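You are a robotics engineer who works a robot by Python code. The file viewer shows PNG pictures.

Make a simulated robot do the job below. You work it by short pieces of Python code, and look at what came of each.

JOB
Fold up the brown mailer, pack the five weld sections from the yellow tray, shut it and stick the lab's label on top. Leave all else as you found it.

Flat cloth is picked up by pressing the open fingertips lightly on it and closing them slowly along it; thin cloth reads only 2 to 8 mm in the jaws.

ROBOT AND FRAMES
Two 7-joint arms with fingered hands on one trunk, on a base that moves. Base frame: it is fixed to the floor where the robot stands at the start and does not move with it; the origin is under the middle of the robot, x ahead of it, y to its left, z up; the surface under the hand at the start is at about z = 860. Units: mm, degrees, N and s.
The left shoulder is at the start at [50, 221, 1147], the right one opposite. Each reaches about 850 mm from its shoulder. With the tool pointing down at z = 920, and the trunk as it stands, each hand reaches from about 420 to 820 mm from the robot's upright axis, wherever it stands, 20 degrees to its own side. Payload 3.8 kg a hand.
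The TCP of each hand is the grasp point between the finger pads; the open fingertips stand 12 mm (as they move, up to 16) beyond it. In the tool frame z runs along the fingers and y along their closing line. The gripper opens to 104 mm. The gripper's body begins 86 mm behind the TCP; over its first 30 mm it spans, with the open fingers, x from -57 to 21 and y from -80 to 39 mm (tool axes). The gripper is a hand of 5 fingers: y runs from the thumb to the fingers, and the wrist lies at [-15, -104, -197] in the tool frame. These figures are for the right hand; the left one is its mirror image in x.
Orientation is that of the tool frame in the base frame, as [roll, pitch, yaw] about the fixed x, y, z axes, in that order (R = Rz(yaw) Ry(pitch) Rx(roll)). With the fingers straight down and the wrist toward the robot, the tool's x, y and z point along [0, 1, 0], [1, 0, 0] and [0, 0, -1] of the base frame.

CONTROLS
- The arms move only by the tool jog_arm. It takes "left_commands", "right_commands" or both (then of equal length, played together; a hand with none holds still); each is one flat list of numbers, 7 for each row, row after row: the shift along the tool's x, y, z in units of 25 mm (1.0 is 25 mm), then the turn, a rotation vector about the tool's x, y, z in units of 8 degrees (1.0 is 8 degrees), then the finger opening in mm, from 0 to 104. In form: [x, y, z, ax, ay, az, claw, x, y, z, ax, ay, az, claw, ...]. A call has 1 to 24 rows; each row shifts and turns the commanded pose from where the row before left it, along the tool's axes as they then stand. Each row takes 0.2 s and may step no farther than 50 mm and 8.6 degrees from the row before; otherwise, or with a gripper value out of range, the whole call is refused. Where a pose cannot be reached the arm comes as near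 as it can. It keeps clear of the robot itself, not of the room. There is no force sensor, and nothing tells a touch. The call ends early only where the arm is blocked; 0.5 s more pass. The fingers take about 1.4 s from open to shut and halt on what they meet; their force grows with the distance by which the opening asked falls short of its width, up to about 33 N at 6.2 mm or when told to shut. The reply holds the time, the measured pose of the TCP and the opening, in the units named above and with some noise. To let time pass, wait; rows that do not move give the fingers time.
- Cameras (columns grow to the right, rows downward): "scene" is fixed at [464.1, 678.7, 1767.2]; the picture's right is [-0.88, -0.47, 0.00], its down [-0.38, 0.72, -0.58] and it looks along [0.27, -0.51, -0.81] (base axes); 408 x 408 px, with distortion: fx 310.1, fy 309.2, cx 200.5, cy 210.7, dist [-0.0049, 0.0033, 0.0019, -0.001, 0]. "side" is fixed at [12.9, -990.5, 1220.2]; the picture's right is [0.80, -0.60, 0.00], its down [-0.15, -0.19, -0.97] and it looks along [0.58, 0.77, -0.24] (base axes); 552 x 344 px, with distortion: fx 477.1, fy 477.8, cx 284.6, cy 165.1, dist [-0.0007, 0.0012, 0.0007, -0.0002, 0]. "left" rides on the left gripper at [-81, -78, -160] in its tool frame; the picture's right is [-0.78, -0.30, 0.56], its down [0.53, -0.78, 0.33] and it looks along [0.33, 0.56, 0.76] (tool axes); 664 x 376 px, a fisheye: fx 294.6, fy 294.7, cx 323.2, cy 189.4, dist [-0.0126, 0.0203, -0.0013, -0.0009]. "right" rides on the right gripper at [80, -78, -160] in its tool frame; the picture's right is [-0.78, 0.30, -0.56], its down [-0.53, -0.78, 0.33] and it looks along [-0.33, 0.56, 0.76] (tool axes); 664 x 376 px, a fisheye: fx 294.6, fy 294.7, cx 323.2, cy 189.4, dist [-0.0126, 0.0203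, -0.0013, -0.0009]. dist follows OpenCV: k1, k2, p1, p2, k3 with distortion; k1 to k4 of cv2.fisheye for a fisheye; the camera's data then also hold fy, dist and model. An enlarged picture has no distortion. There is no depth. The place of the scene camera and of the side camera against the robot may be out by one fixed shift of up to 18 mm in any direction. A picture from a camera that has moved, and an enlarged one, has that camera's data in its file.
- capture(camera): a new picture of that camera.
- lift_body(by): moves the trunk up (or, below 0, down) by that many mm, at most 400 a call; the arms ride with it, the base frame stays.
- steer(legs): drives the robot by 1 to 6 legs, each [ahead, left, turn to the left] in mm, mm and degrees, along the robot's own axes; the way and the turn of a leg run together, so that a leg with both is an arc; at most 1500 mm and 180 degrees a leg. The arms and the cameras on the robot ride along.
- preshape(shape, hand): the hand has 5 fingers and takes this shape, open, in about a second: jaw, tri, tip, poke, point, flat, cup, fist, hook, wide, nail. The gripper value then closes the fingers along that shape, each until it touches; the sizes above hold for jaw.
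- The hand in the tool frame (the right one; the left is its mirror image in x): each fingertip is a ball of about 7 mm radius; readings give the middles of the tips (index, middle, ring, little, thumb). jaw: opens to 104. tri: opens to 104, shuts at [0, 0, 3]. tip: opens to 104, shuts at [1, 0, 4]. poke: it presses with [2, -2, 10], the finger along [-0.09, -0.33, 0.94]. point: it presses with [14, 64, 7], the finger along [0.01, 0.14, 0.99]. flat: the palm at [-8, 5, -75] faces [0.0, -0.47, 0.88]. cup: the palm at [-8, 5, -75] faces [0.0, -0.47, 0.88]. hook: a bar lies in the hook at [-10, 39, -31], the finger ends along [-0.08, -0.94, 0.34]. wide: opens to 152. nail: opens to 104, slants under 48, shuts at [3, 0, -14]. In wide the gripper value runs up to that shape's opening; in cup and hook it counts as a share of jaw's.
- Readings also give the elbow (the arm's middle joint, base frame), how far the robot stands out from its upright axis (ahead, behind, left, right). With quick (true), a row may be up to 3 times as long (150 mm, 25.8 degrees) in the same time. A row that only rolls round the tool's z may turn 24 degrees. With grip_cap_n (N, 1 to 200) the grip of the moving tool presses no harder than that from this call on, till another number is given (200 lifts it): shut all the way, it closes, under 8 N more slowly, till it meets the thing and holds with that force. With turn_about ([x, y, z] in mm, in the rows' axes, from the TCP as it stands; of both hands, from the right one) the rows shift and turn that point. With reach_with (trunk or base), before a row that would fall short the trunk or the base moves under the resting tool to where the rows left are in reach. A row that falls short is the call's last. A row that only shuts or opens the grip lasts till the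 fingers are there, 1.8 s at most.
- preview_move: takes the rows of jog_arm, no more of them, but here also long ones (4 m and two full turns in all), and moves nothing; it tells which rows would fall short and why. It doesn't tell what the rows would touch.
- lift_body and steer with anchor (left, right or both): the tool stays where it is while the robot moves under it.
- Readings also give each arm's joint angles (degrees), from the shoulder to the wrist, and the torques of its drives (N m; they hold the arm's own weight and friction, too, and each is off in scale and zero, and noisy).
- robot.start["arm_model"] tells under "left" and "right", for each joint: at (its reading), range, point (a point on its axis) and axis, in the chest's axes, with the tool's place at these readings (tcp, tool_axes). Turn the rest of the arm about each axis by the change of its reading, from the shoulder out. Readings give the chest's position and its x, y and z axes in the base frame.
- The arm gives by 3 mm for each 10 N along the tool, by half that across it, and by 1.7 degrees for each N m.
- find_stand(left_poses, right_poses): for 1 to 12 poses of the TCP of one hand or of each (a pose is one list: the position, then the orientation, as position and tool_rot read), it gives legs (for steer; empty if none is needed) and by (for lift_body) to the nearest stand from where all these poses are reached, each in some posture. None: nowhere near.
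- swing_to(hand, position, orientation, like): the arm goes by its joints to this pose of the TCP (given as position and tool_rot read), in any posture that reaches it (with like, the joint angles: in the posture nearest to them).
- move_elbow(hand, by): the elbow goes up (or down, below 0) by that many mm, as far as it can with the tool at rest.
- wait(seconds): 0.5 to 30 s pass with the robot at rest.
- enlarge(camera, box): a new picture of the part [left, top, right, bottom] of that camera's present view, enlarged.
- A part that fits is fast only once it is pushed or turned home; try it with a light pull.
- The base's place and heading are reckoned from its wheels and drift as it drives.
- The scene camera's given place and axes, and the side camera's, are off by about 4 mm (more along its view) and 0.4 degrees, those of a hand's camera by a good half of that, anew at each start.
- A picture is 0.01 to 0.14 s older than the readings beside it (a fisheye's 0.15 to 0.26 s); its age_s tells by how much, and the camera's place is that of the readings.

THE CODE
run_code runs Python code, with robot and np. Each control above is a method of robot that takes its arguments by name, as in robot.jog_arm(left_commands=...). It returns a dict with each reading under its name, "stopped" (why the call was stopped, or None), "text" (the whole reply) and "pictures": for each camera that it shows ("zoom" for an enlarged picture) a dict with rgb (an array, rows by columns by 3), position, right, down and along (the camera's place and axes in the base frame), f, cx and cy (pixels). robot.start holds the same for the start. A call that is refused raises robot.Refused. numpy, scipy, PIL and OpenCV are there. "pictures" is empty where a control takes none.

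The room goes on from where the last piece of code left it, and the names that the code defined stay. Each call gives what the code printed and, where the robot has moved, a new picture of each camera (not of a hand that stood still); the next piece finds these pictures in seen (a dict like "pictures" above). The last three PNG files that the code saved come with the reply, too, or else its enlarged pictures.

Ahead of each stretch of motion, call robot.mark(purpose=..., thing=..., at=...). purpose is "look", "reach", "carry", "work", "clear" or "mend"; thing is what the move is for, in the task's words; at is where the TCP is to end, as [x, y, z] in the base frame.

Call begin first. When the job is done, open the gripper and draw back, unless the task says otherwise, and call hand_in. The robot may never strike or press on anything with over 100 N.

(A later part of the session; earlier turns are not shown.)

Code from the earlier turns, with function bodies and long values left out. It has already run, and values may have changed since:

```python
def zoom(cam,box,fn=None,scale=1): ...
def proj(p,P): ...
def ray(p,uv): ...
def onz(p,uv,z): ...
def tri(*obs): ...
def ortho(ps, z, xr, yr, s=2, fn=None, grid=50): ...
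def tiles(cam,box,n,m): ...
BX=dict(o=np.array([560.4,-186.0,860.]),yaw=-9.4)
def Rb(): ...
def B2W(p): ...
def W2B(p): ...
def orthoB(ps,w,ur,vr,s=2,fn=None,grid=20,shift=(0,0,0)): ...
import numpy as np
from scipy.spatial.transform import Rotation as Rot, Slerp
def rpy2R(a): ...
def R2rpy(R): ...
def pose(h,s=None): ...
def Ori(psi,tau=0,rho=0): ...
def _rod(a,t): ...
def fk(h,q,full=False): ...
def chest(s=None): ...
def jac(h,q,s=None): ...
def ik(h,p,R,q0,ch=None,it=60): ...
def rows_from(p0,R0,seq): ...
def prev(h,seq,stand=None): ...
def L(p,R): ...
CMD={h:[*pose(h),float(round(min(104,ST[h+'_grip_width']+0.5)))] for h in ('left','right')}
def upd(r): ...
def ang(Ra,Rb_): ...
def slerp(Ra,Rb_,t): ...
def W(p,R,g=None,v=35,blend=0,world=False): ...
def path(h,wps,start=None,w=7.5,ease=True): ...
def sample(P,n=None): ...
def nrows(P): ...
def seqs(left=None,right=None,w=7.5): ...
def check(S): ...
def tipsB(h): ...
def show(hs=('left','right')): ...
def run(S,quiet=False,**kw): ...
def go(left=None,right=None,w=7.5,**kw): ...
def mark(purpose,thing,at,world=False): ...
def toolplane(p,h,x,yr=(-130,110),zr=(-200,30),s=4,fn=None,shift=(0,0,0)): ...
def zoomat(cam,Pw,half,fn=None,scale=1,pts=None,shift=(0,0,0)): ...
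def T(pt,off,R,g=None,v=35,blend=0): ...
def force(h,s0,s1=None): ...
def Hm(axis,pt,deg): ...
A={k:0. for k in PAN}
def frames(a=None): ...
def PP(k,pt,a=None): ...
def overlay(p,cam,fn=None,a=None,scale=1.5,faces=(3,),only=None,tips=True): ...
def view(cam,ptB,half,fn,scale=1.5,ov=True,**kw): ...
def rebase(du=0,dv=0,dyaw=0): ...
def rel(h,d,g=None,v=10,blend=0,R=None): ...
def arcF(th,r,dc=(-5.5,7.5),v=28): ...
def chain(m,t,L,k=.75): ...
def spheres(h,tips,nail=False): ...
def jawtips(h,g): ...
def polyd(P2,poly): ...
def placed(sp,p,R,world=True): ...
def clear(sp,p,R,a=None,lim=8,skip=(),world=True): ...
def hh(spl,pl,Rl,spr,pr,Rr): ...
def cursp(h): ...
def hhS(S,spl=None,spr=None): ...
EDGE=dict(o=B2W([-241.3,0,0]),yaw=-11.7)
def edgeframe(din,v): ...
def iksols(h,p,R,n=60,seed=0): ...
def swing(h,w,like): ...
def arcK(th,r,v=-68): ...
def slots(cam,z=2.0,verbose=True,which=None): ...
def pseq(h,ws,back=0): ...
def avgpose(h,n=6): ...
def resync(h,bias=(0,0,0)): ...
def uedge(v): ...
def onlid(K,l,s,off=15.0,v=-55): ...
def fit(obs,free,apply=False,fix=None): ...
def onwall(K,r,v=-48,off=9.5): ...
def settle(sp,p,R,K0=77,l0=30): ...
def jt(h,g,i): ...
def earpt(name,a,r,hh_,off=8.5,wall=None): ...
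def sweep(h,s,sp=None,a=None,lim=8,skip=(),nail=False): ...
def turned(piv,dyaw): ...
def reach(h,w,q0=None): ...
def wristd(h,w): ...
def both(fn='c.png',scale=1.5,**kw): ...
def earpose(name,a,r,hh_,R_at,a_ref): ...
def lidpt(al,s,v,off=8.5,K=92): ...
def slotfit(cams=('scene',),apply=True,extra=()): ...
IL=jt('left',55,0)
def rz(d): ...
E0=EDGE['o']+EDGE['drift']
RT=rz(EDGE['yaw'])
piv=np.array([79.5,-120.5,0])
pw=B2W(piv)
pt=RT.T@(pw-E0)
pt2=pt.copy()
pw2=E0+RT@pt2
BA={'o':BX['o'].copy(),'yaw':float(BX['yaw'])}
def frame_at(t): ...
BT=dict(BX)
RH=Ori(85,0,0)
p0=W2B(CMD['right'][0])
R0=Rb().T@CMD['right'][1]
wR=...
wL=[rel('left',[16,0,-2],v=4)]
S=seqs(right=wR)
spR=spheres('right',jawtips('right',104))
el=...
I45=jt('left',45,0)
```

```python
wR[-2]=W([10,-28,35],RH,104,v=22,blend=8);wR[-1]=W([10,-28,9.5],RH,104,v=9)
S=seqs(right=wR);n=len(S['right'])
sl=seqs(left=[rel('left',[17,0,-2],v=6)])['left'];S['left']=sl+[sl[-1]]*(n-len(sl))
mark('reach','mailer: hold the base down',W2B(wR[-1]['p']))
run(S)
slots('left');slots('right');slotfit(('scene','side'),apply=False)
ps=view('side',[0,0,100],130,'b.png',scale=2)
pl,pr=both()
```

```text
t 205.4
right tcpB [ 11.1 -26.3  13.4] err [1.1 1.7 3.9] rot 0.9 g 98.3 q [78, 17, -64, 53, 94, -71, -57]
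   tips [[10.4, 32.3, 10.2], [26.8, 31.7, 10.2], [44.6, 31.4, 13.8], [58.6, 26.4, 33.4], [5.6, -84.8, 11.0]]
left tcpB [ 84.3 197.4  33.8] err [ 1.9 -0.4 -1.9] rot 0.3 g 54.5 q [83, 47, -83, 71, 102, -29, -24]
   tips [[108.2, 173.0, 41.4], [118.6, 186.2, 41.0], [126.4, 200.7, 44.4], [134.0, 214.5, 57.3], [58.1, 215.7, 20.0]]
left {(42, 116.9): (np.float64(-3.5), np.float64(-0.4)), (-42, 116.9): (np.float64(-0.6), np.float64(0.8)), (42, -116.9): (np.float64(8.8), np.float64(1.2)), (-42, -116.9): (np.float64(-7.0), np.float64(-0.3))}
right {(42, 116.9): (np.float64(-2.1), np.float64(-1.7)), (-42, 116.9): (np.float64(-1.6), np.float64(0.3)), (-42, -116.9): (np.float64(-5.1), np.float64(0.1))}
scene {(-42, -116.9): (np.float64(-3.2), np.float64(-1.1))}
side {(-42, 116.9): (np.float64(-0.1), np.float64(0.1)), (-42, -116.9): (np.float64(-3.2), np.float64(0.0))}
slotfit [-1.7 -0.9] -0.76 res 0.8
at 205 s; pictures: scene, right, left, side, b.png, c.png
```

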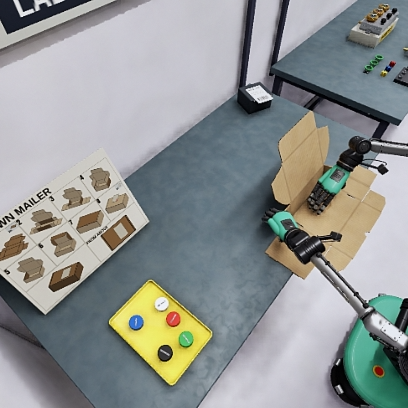

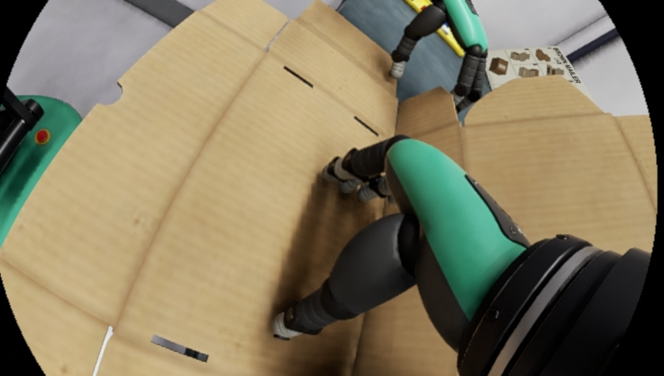

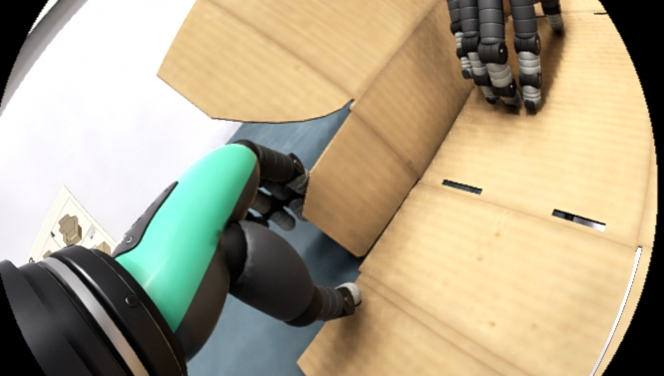

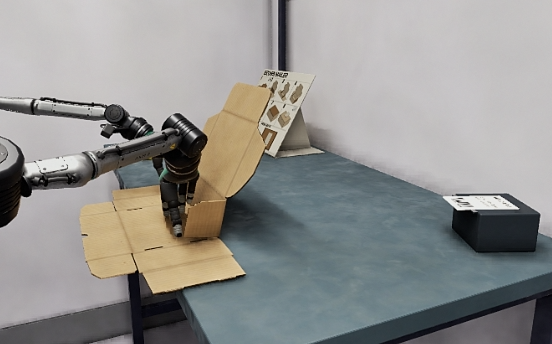

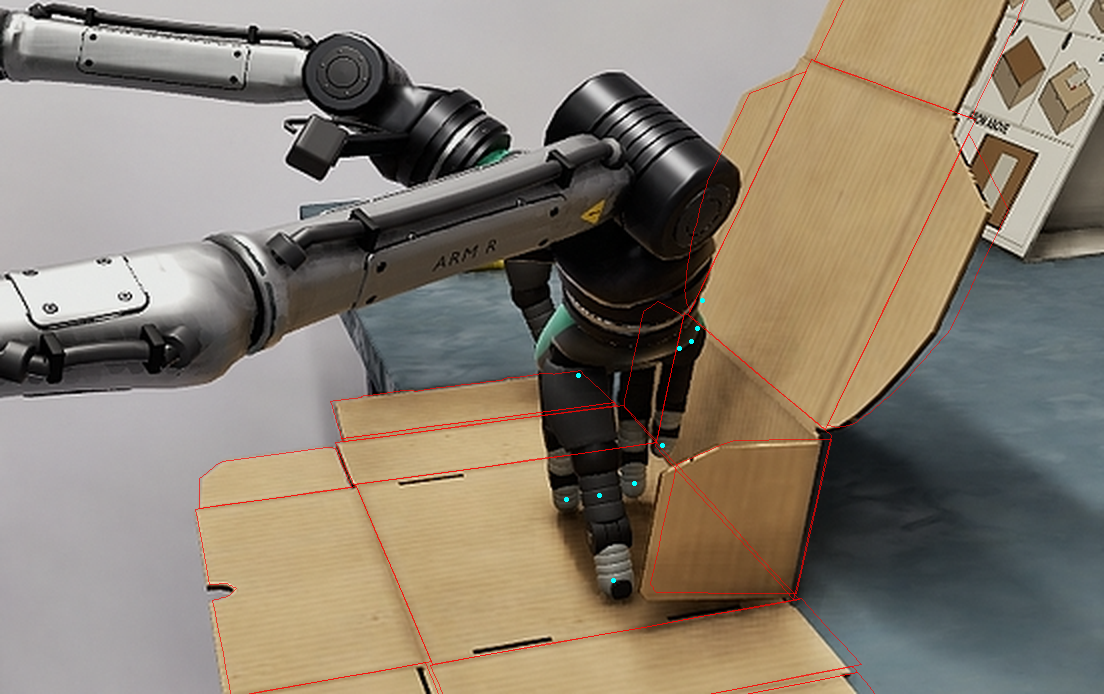

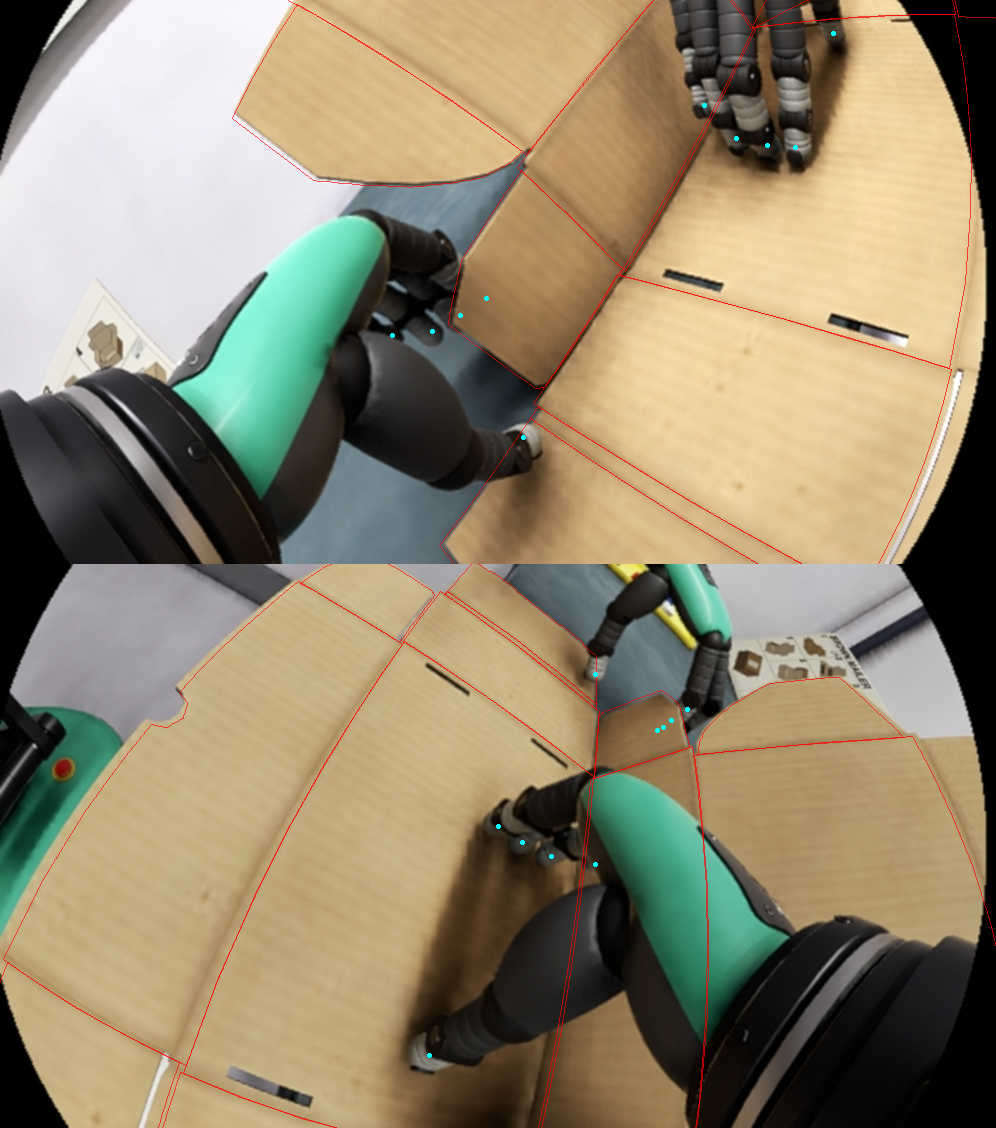

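```python
rebase(-2.2,-0.4,-0.7)
wL=[T(earpt('eKL',a,60,38,wall=(90 if a<100 else 82 if a<130 else 78)),I45,R,45,v=14,blend=8) for a,R in el[:-1]+[(146,el[-1][1])]]
S=seqs(left=wL);n=len(S['left'])
sr=seqs(right=[rel('right',[0,0,-1.5],v=3)])['right'];S['right']=sr+[sr[-1]]*(n-len(sr))
print(n,hhS(S),sweep('left',S['left'],skip=('eKL',),a={'K':85}))
mark('work','mailer: fold the left back ear in',W2B(wL[-1]['p']))
run(S)
upd(robot.wait(seconds=4))
slots('right');slotfit(('scene','side'),apply=False)
A['eKL']=146;A['K']=72
pl,pr=both()
```

```text
{'o': array([ 372.50930517, -106.85930035,  860.        ]), 'yaw': np.float64(-11.801919210583184)}
14 (38.0, 'idx3', 'lit3', 13) {'K:lit2': (1.3, 13), 'K:lit3': (1.3, 13), 'K:ring2': (4.9, 13), 'K:ring3': (4.9, 13), 'lid:ring2': (7.9, 13), 'dL:lit1': (6.4, 13), 'dL:lit2': (5.8, 13)}
t 209.2
left tcpB [28.  95.2 37.9] err [ 1.6  0.1 -0.2] rot 0.4 g 43.9 q [83, 48, -88, 86, 96, -22, -1]
   tips [[49.2, 75.6, 46.9], [57.8, 88.1, 42.0], [66.8, 102.1, 41.6], [74.4, 119.0, 48.7], [3.7, 107.4, 24.5]]
right tcpB [ 13.3 -25.8  13.5] err [0.8 1.7 5.5] rot 1.2 g 98.4 q [78, 17, -64, 53, 94, -71, -58]
   tips [[11.9, 32.8, 10.6], [28.3, 32.4, 10.6], [46.1, 32.3, 14.3], [60.1, 27.3, 33.9], [8.1, -85.1, 10.9]]
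right {(42, 116.9): (np.float64(-0.6), np.float64(-1.6)), (-42, 116.9): (np.float64(0.0), np.float64(-1.1)), (-42, -116.9): (np.float64(-0.1), np.float64(0.4))}
scene {(-42, -116.9): (np.float64(0.3), np.float64(-1.2))}
side {(-42, 116.9): (np.float64(0.8), np.float64(0.0)), (42, -116.9): (np.float64(-0.4), np.float64(0.1)), (-42, -116.9): (np.float64(0.4), np.float64(0.0))}
slotfit [ 0.4 -0.3] -0.11 res 1.0
at 214 s; pictures: scene, left, side, c.png
```

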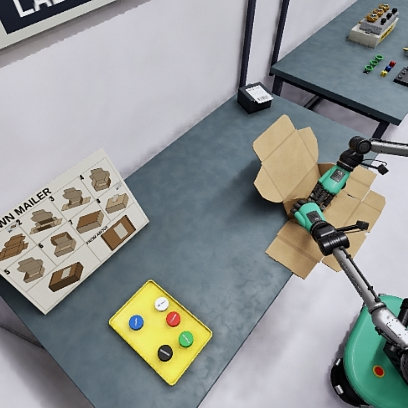

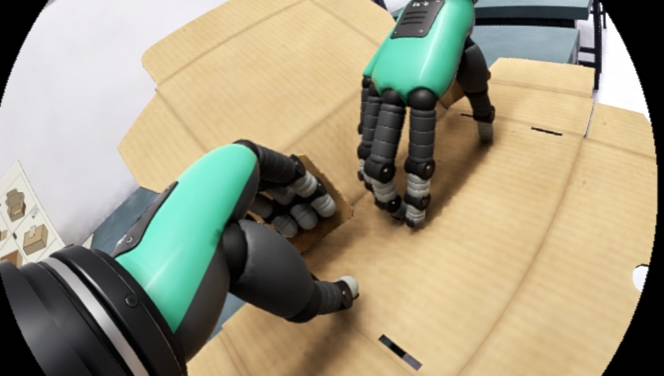

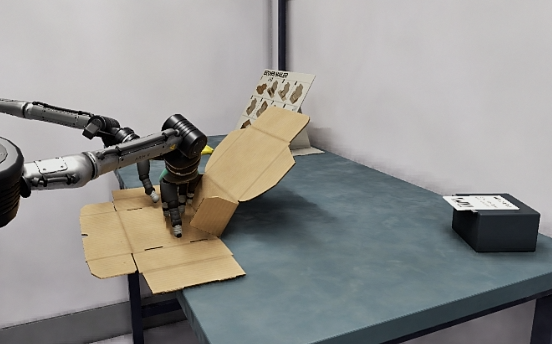

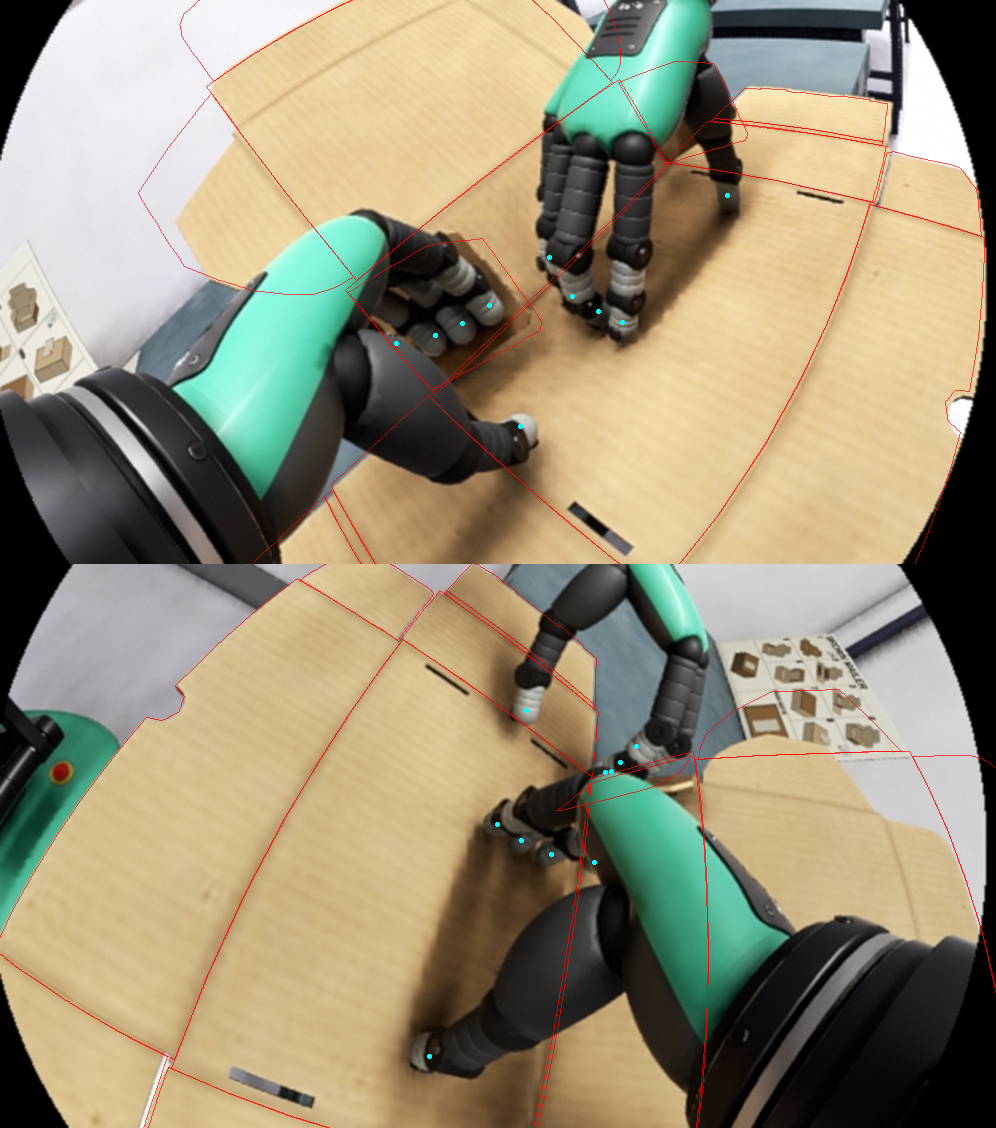

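```python
A.update(K=70,eKL=75)
M104=jt('left',104,1)
def fpt(a,s,v,off=8.5): return PP('F',[-79.5-s,v,1.5-off],{'F':a})
vv=-25
wL=[T([5,110,58],I45,Ori(-28,22,-10),55,v=20,blend=15),T([-70,95,85],M104,Ori(-15,30,-3),90,v=35,blend=35),T([-180,10,45],M104,Ori(-3,62),104,v=38,blend=25),T([-182,vv,-16],M104,Ori(0,78),104,v=25,blend=14),T(fpt(0,62,vv)+[0,0,-6],M104,Ori(0,78),104,v=16)]
S=seqs(left=wL);print(len(S['left']),hhS(S,spl=spheres('left',jawtips('left',104))),sweep('left',S['left'],skip=('eKL',)));check(S)
spL=spheres('left',jawtips('left',104))
fw=[(8,76),(30,70),(60,58),(90,45),(115,35),(139,25)]
for a,t in fw:
    w=T(fpt(a,62,vv),M104,Ori(0,t),104)
    print(a,clear(spL,w['p'],w['R'],a={'F':a},lim=4),hh(spL,w['p'],w['R'],cursp('right'),*pose('right')),clear(cursp('right'),*pose('right'),a={'F':a},lim=15,skip=('base','K','lid','eKR','eKL')))
```

```text
17 (37.7, 'idx3', 'lit2', 0) {'z0:th3': (-67.0, 10), 'z0:wrist': (-178.4, 14), 'F:idx3': (5.8, 16), 'F:mid3': (6.0, 16), 'F:ring3': (4.2, 16), 'F:lit3': (6.1, 16)}
left 17 rows: left hand would fall short: row 14 (row 14: the arm would meet the robot's body; short by 10.0 mm and 2.0 degrees; another posture of the arm reaches the last pose; with reach_with the robot looks for a place from which the rows are in reach)
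8 {'F:idx3': -0.1, 'F:mid3': 0.0, 'F:ring3': -1.4, 'F:lit3': 3.6, 'z0:wrist': -153.8} (142.7, 'idx3', 'th2') {'z0:idx3': 3.1}
30 {'F:idx3': 0.2, 'F:mid3': -0.0, 'F:ring3': -0.3, 'z0:wrist': -105.3} (135.1, 'idx3', 'th2') {'z0:idx3': 3.1}
60 {'F:idx3': 0.5, 'F:mid3': 0.0, 'F:ring3': 1.0, 'z0:th3': -56.4} (109.4, 'idx3', 'cam') {'z0:idx3': 3.1}
90 {'F:idx3': 0.7, 'F:mid3': -0.0, 'F:ring3': 2.1, 'z0:th3': -26.7} (78.7, 'ring3', 'palm') {'z0:idx3': 3.1}
115 {'F:idx3': 0.9, 'F:mid3': -0.0, 'F:ring3': 3.0, 'z0:th3': -12.8} (52.9, 'ring3', 'palm') {'z0:idx3': 3.1}
139 {'F:idx3': 1.0, 'F:mid3': -0.0, 'F:ring3': 3.6, 'z0:th3': -7.4} (34.5, 'ring3', 'idx1') {'z0:idx3': 3.1}
at 214 s; pictures: scene, side
```

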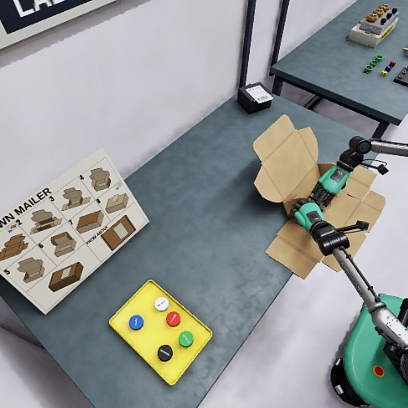

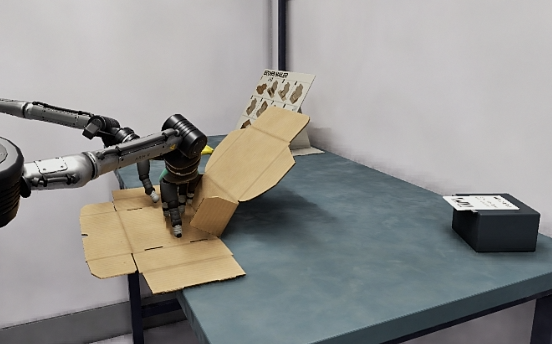

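```python
for psi in(0,-15,-30):
  for tau in(55,62,70):
    for vv in(-25,30):
        R=Ori(psi,tau)
        w0=T([-176,vv,-14],M104,R,104);w=T(fpt(0,64,vv)+[0,0,-4],M104,R,104)
        c=clear(spL,w['p'],w['R'],a={'F':0},lim=5);c={k:v for k,v in c.items() if not k.startswith('z0')}
        print(psi,tau,vv,c,pseq('left',[wL[0],wL[1],T([-176,vv+20,45],M104,Ori(psi,50),104),w0,w])[:110])
```

```text
0 55 -25 {'F:idx2': 1.8, 'F:idx3': 0.3, 'F:mid2': 1.0, 'F:mid3': 0.2, 'F:ring2': 3.5, 'F:ring3': -1.0, 'F:lit3': 0.4} every row is in reach
0 55 30 {'F:idx2': 1.8, 'F:idx3': 0.3, 'F:mid2': 1.0, 'F:mid3': 0.2, 'F:ring2': 3.3, 'F:ring3': -1.5, 'F:lit3': -0.5} every row is in reach
0 62 -25 {'F:idx2': 3.9, 'F:idx3': 2.1, 'F:mid2': 3.1, 'F:mid3': 1.8, 'F:ring3': 0.5, 'F:lit3': 1.7} every row is in reach
0 62 30 {'F:idx2': 3.9, 'F:idx3': 2.1, 'F:mid2': 3.1, 'F:mid3': 1.8, 'F:ring3': 0.4, 'F:lit3': 1.0} every row is in reach
0 70 -25 {'F:idx3': 3.7, 'F:mid3': 3.7, 'F:ring3': 1.7, 'F:lit3': 3.7} every row is in reach
0 70 30 {'F:idx3': 3.7, 'F:mid3': 3.7, 'F:ring3': 1.7, 'F:lit3': 3.1} every row is in reach
-15 55 -25 {'F:idx2': 4.9, 'F:idx3': 1.5, 'F:mid2': 0.6, 'F:mid3': 0.2, 'F:ring2': 2.4, 'F:ring3': -0.8, 'F:lit3': -7.0} every row is in reach
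-15 55 30 {'F:idx2': 4.9, 'F:idx3': 1.5, 'F:mid2': 0.6, 'F:mid3': 0.2, 'F:ring2': -1.3, 'F:ring3': -2.6, 'F:lit3': -7.0} every row is in reach
-15 62 -25 {'F:idx3': 2.8, 'F:mid2': 2.7, 'F:mid3': 1.8, 'F:ring2': 4.2, 'F:ring3': 0.4, 'F:lit3': -5.0} every row is in reach
-15 62 30 {'F:idx3': 2.8, 'F:mid2': 2.7, 'F:mid3': 1.8, 'F:ring2': 1.1, 'F:ring3': -0.4, 'F:lit3': -5.0} every row is in reach
-15 70 -25 {'F:idx3': 3.7, 'F:mid3': 3.7, 'F:ring3': 1.7, 'F:lit3': -2.0} every row is in reach
-15 70 30 {'F:idx3': 3.7, 'F:mid3': 3.7, 'F:ring2': 4.1, 'F:ring3': 1.7, 'F:lit3': -2.0} every row is in reach
-30 55 -25 {'F:idx3': 2.0, 'F:mid2': -0.6, 'F:mid3': -0.6, 'F:ring2': -0.2, 'F:ring3': -2.1, 'F:lit2': -5.3, 'F:lit3': -7.5} every row is in reach
-30 55 30 {'F:idx3': 2.0, 'F:mid2': -0.6, 'F:mid3': -0.6, 'F:ring2': -4.3, 'F:ring3': -4.3, 'F:lit2': -5.3, 'F:lit3': -7.5} every row is in reach
-30 62 -25 {'F:idx3': 2.9, 'F:mid2': 1.7, 'F:mid3': 1.7, 'F:ring2': 1.9, 'F:ring3': 0.1, 'F:lit2': -4.3, 'F:lit3': -6.9} every row is in reach
-30 62 30 {'F:idx3': 2.9, 'F:mid2': 1.7, 'F:mid3': 1.7, 'F:ring2': -1.3, 'F:ring3': -1.3, 'F:lit2': -4.3, 'F:lit3': -6.9} every row is in reach
-30 70 -25 {'F:idx3': 3.7, 'F:mid2': 4.4, 'F:mid3': 3.7, 'F:ring2': 4.9, 'F:ring3': 1.7, 'F:lit2': -0.7, 'F:lit3': -2.3} every row is in reach
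-30 70 30 {'F:idx3': 3.7, 'F:mid2': 4.4, 'F:mid3': 3.7, 'F:ring2': 2.2, 'F:ring3': 1.7, 'F:lit2': -0.7, 'F:lit3': -2.3} every row is in reach
at 214 s; pictures: scene, side
```

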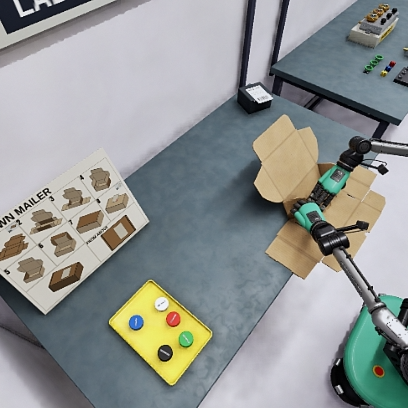

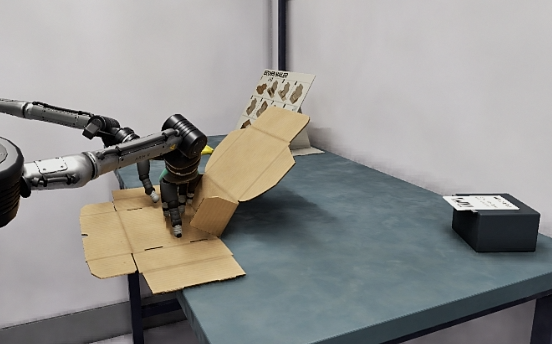

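```python
vv=-25;RF=Ori(0,64)
wL=[T([5,110,58],I45,Ori(-28,22,-10),55,v=20,blend=15),T([-70,95,85],M104,Ori(-15,30,-3),90,v=35,blend=35),T([-178,5,45],M104,Ori(-3,54),104,v=38,blend=25),T([-177,vv,-15],M104,RF,104,v=25,blend=12),T(fpt(0,62,vv)+[0,0,-7],M104,RF,104,v=16)]
S=seqs(left=wL);sw={k:v for k,v in sweep('left',S['left'],skip=('eKL',)).items() if not k.startswith('z0')};print(len(S['left']),sw);check(S)
if min([v[0] for v in sw.values()]+[9])>1:
    mark('reach','mailer: front wall',W2B(wL[-1]['p']))
    run(S)
    ps=view('side',[0,0,60],130,'b.png',scale=2)
    pc=view('scene',[0,0,40],75,'a.png',scale=2)
```

```text
16 {'F:idx3': (5.6, 15), 'F:mid3': (5.3, 15), 'F:ring3': (3.6, 15), 'F:idx2': (6.1, 15), 'F:mid2': (5.4, 15), 'F:ring2': (6.4, 15), 'F:lit3': (2.0, 15)}
left 16 rows: every row is in reach
t 217.5
left tcpB [-170.6  -37.1  -66. ] err [ 0.3 -1.1 -0.7] rot 0.1 g 98.7 q [40, 21, -98, 97, -71, -91, 106]
   tips [[-143.3, -43.5, -16.3], [-141.8, -25.9, -16.5], [-142.9, -10.1, -12.6], [-162.6, 6.4, -7.0], [-195.4, -36.5, -119.2]]
at 218 s; pictures: scene, right, left, side, b.png, a.png
```

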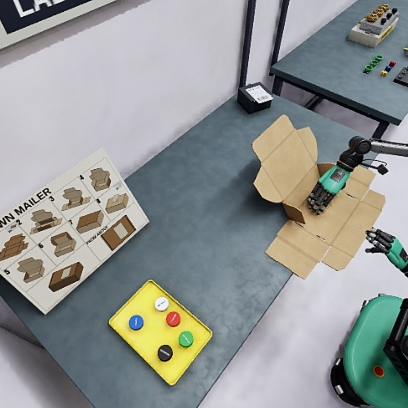

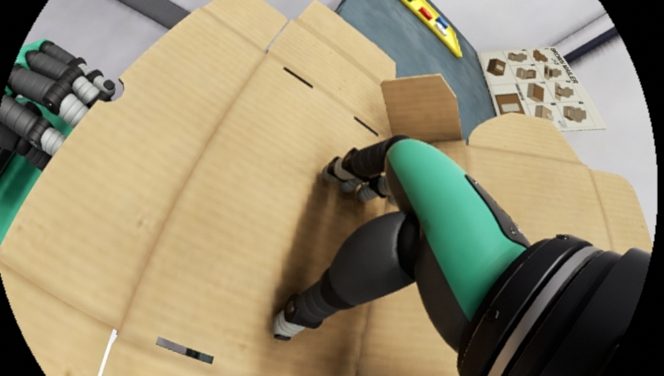

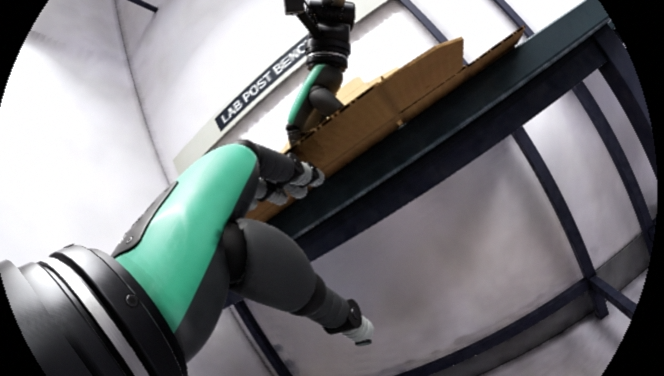

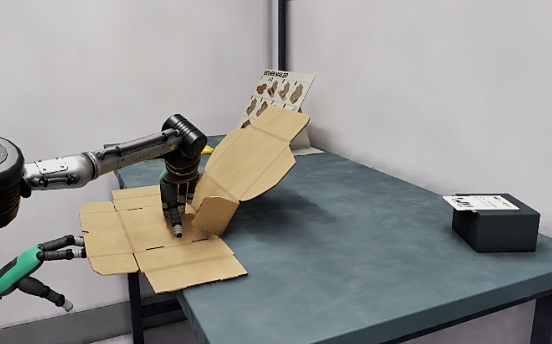

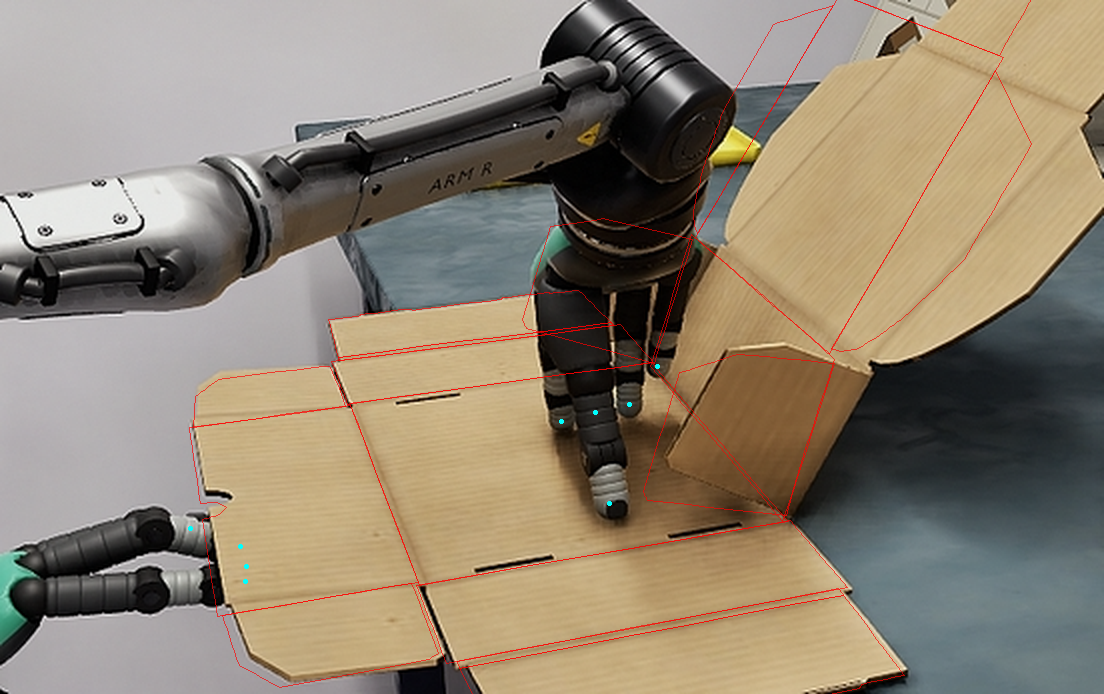

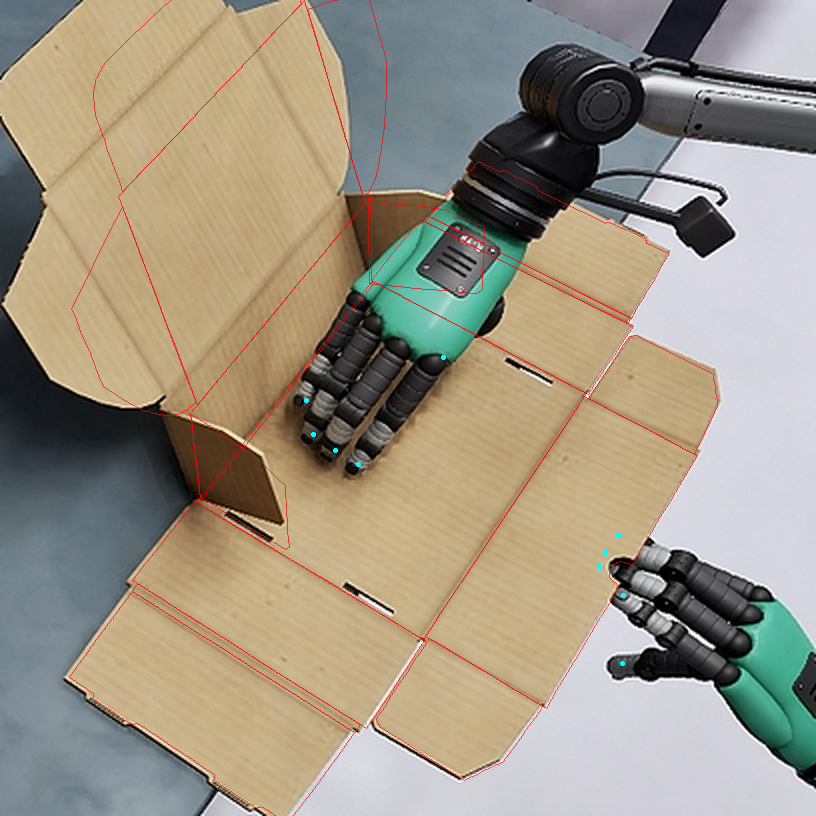

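```python
A.update(K=56,eKL=86,eKR=78,lid=-16)
fw=[(10,64),(32,62),(60,55),(90,45),(115,35),(134,26)]
wL=[T(fpt(a,61,vv),M104,Ori(0,t),104,v=12,blend=8) for a,t in fw]
S=seqs(left=wL);print(len(S['left']),hhS(S));check(S)
mark('work','mailer: fold the front wall up',W2B(wL[-1]['p']))
run(S);show(['right'])
slots('right');slotfit(('scene','side'),apply=False)
A['F']=134
ps=view('side',[0,0,60],130,'b.png',scale=2)
pc=view('scene',[0,0,40],75,'a.png',scale=2)
```

```text
13 (36.5, 'ring3', 'idx1', 12)
left 13 rows: every row is in reach
t 220.6
left tcpB [-96.8 -35.5  29.6] err [1.2 0.5 0.6] rot 0.2 g 97.4 q [51, 20, -70, 115, -12, -88, 70]
   tips [[-43.4, -41.7, 51.9], [-38.6, -24.2, 53.9], [-42.9, -7.8, 56.0], [-54.3, 7.9, 71.5], [-148.9, -34.8, 2.6]]
right tcpB [ 13.6 -25.3  12.8] err [1.  2.1 4.8] rot 1.2 g 96.7 q [78, 17, -64, 54, 94, -71, -57]
   tips [[12.5, 33.2, 9.8], [29.9, 33.2, 9.7], [46.6, 32.6, 13.5], [60.6, 27.6, 33.2], [8.1, -81.9, 10.0]]
right {(42, 116.9): (np.float64(-1.9), np.float64(-2.4))}
scene {(42, 116.9): (np.float64(3.1), np.float64(1.1))}
side {(42, -116.9): (np.float64(11.8), np.float64(0.9))}
slotfit [ 7.5 -0.6] 2.13 res 0.2
at 222 s; pictures: scene, right, left, side, b.png, a.png
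```

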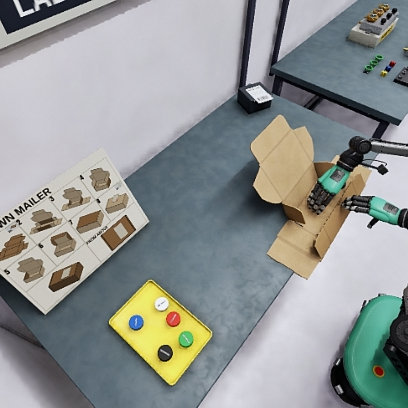

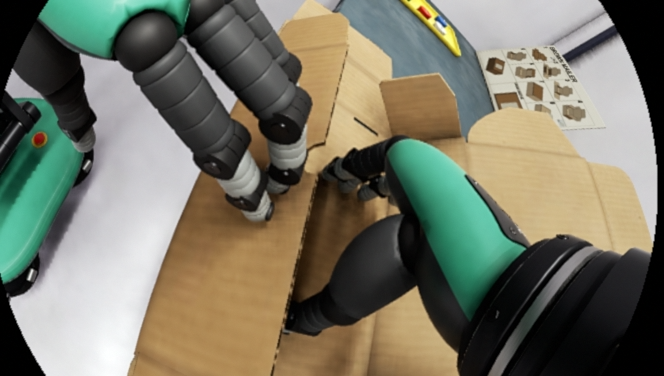

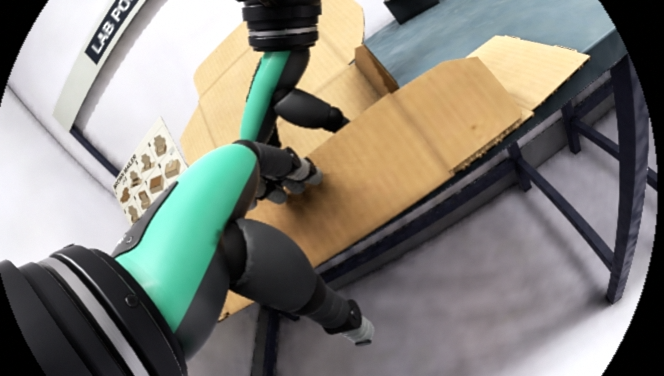

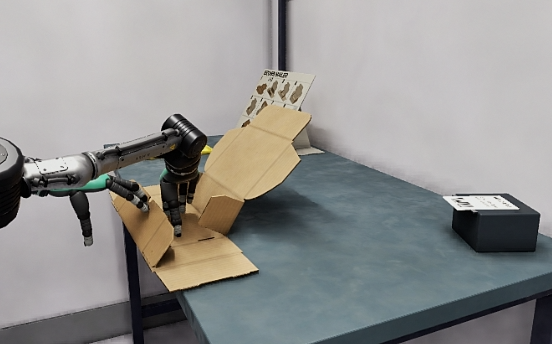

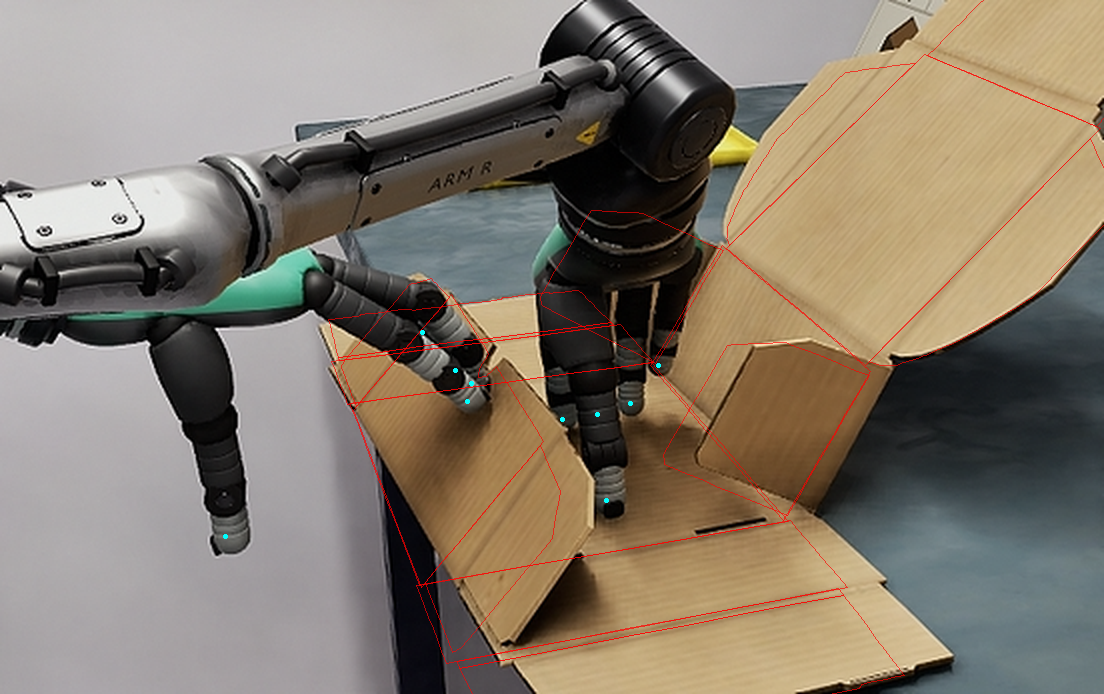

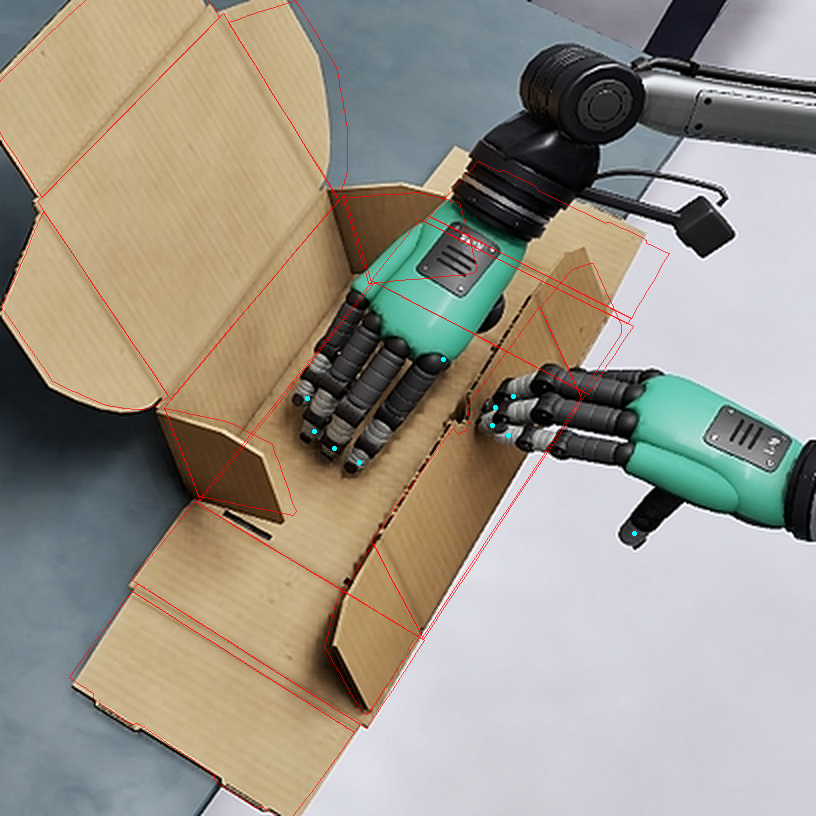

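```python
obs=[(pc,'scene',(248,524),2,'base',[42,116.9,2]),(pc,'scene',(645,234),2,'iR',[-73.7,-284.6,3]),(pc,'scene',(457,148),2,'iR',[73.7,-284.6,3]),(pc,'scene',(72,683),2,'iL',[73.7,284.6,3]),(ps,'side',(731,526),2,'base',[42,-116.9,2]),(ps,'side',(953,657),2,'iR',[73.7,-284.6,3]),(ps,'side',(592,527),2,'eFR',[-139.5,-195,1.5]),(pc,'scene',(334,645),2,'eFL',[-139.5,195,0]),(ps,'side',(890,365),2,'K',[156.7,-120.5,1.5])]
fit(obs,['du','dv','dyaw','F','K'],apply=True)
ps=view('side',[0,0,60],130,'b.png',scale=2)
print([round(uedge(v)) for v in(-280,0,280)]);show()
```

```text
{'du': 8.6, 'dv': -1.3, 'dyaw': 2.4, 'F': 132.2, 'K': 59.2} res px [0, 1, -1, 3, -5, 3, 1, 0, 0, 0, 0, 5, -1, 2, 0, -1, 1, -3]
{'o': array([ 380.66161831, -109.89076707,  860.        ]), 'yaw': np.float64(-9.401919210583184)}
[-54, -43, -32]
left tcpB [-106.7  -29.7   29.6] err [1.2 0.5 0.6] rot 0.2 g 97.4 q [51, 20, -70, 115, -12, -88, 70]
   tips [[-53.6, -38.2, 51.9], [-48.1, -20.9, 53.9], [-51.7, -4.4, 56.0], [-62.5, 11.8, 71.5], [-158.8, -26.8, 2.6]]
right tcpB [  3.9 -24.2  12.8] err [1.1 2.1 4.8] rot 1.2 g 96.7 q [78, 17, -64, 54, 94, -71, -57]
   tips [[5.3, 34.4, 9.8], [22.8, 33.6, 9.7], [39.4, 32.3, 13.5], [53.1, 26.7, 33.2], [-3.9, -80.5, 10.0]]
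at 224 s; pictures: b.png
```

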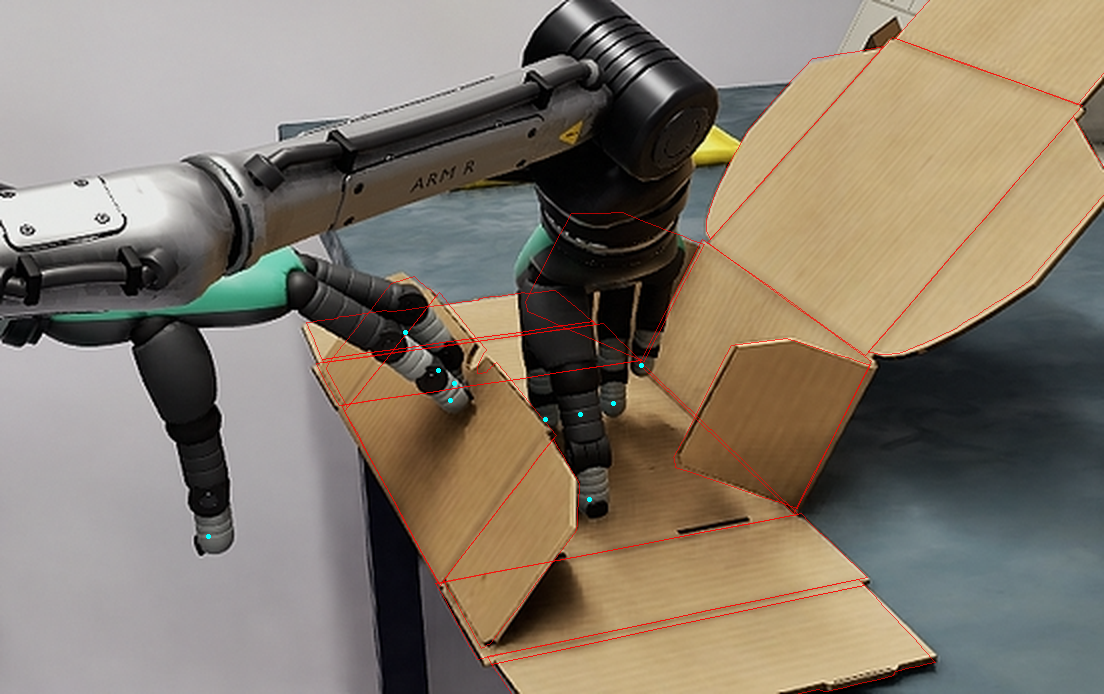

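```python
wL=[T(fpt(142,62,-21),M104,Ori(-2,22),104,v=5)]
S=seqs(left=wL);print(len(S['left']),hhS(S))
mark('work','mailer: fold the front wall up',W2B(wL[-1]['p']))
run(S);show(['right'])
A['F']=141
ps=view('side',[0,0,60],130,'b.png',scale=2)
pc=view('scene',[0,0,40],75,'a.png',scale=2)
```

```text
5 (21.6, 'ring3', 'idx1', 4)
t 225.5
left tcpB [-92.4 -31.1  30.6] err [ 0.  -1.1  2.6] rot 0.7 g 96.8 q [53, 19, -68, 111, -6, -87, 68]
   tips [[-38.0, -39.3, 49.6], [-37.9, -21.9, 49.1], [-36.0, -5.4, 53.7], [-46.0, 10.6, 69.8], [-146.0, -28.5, 6.8]]
right tcpB [  2.4 -25.1  14.1] err [-0.5  1.2  6.1] rot 1.2 g 97.8 q [78, 17, -64, 53, 94, -71, -57]
   tips [[3.6, 33.5, 11.1], [21.1, 32.8, 11.0], [37.7, 31.5, 14.8], [51.5, 25.9, 34.5], [-4.8, -84.0, 10.2]]
at 226 s; pictures: scene, right, left, side, b.png, a.png
```

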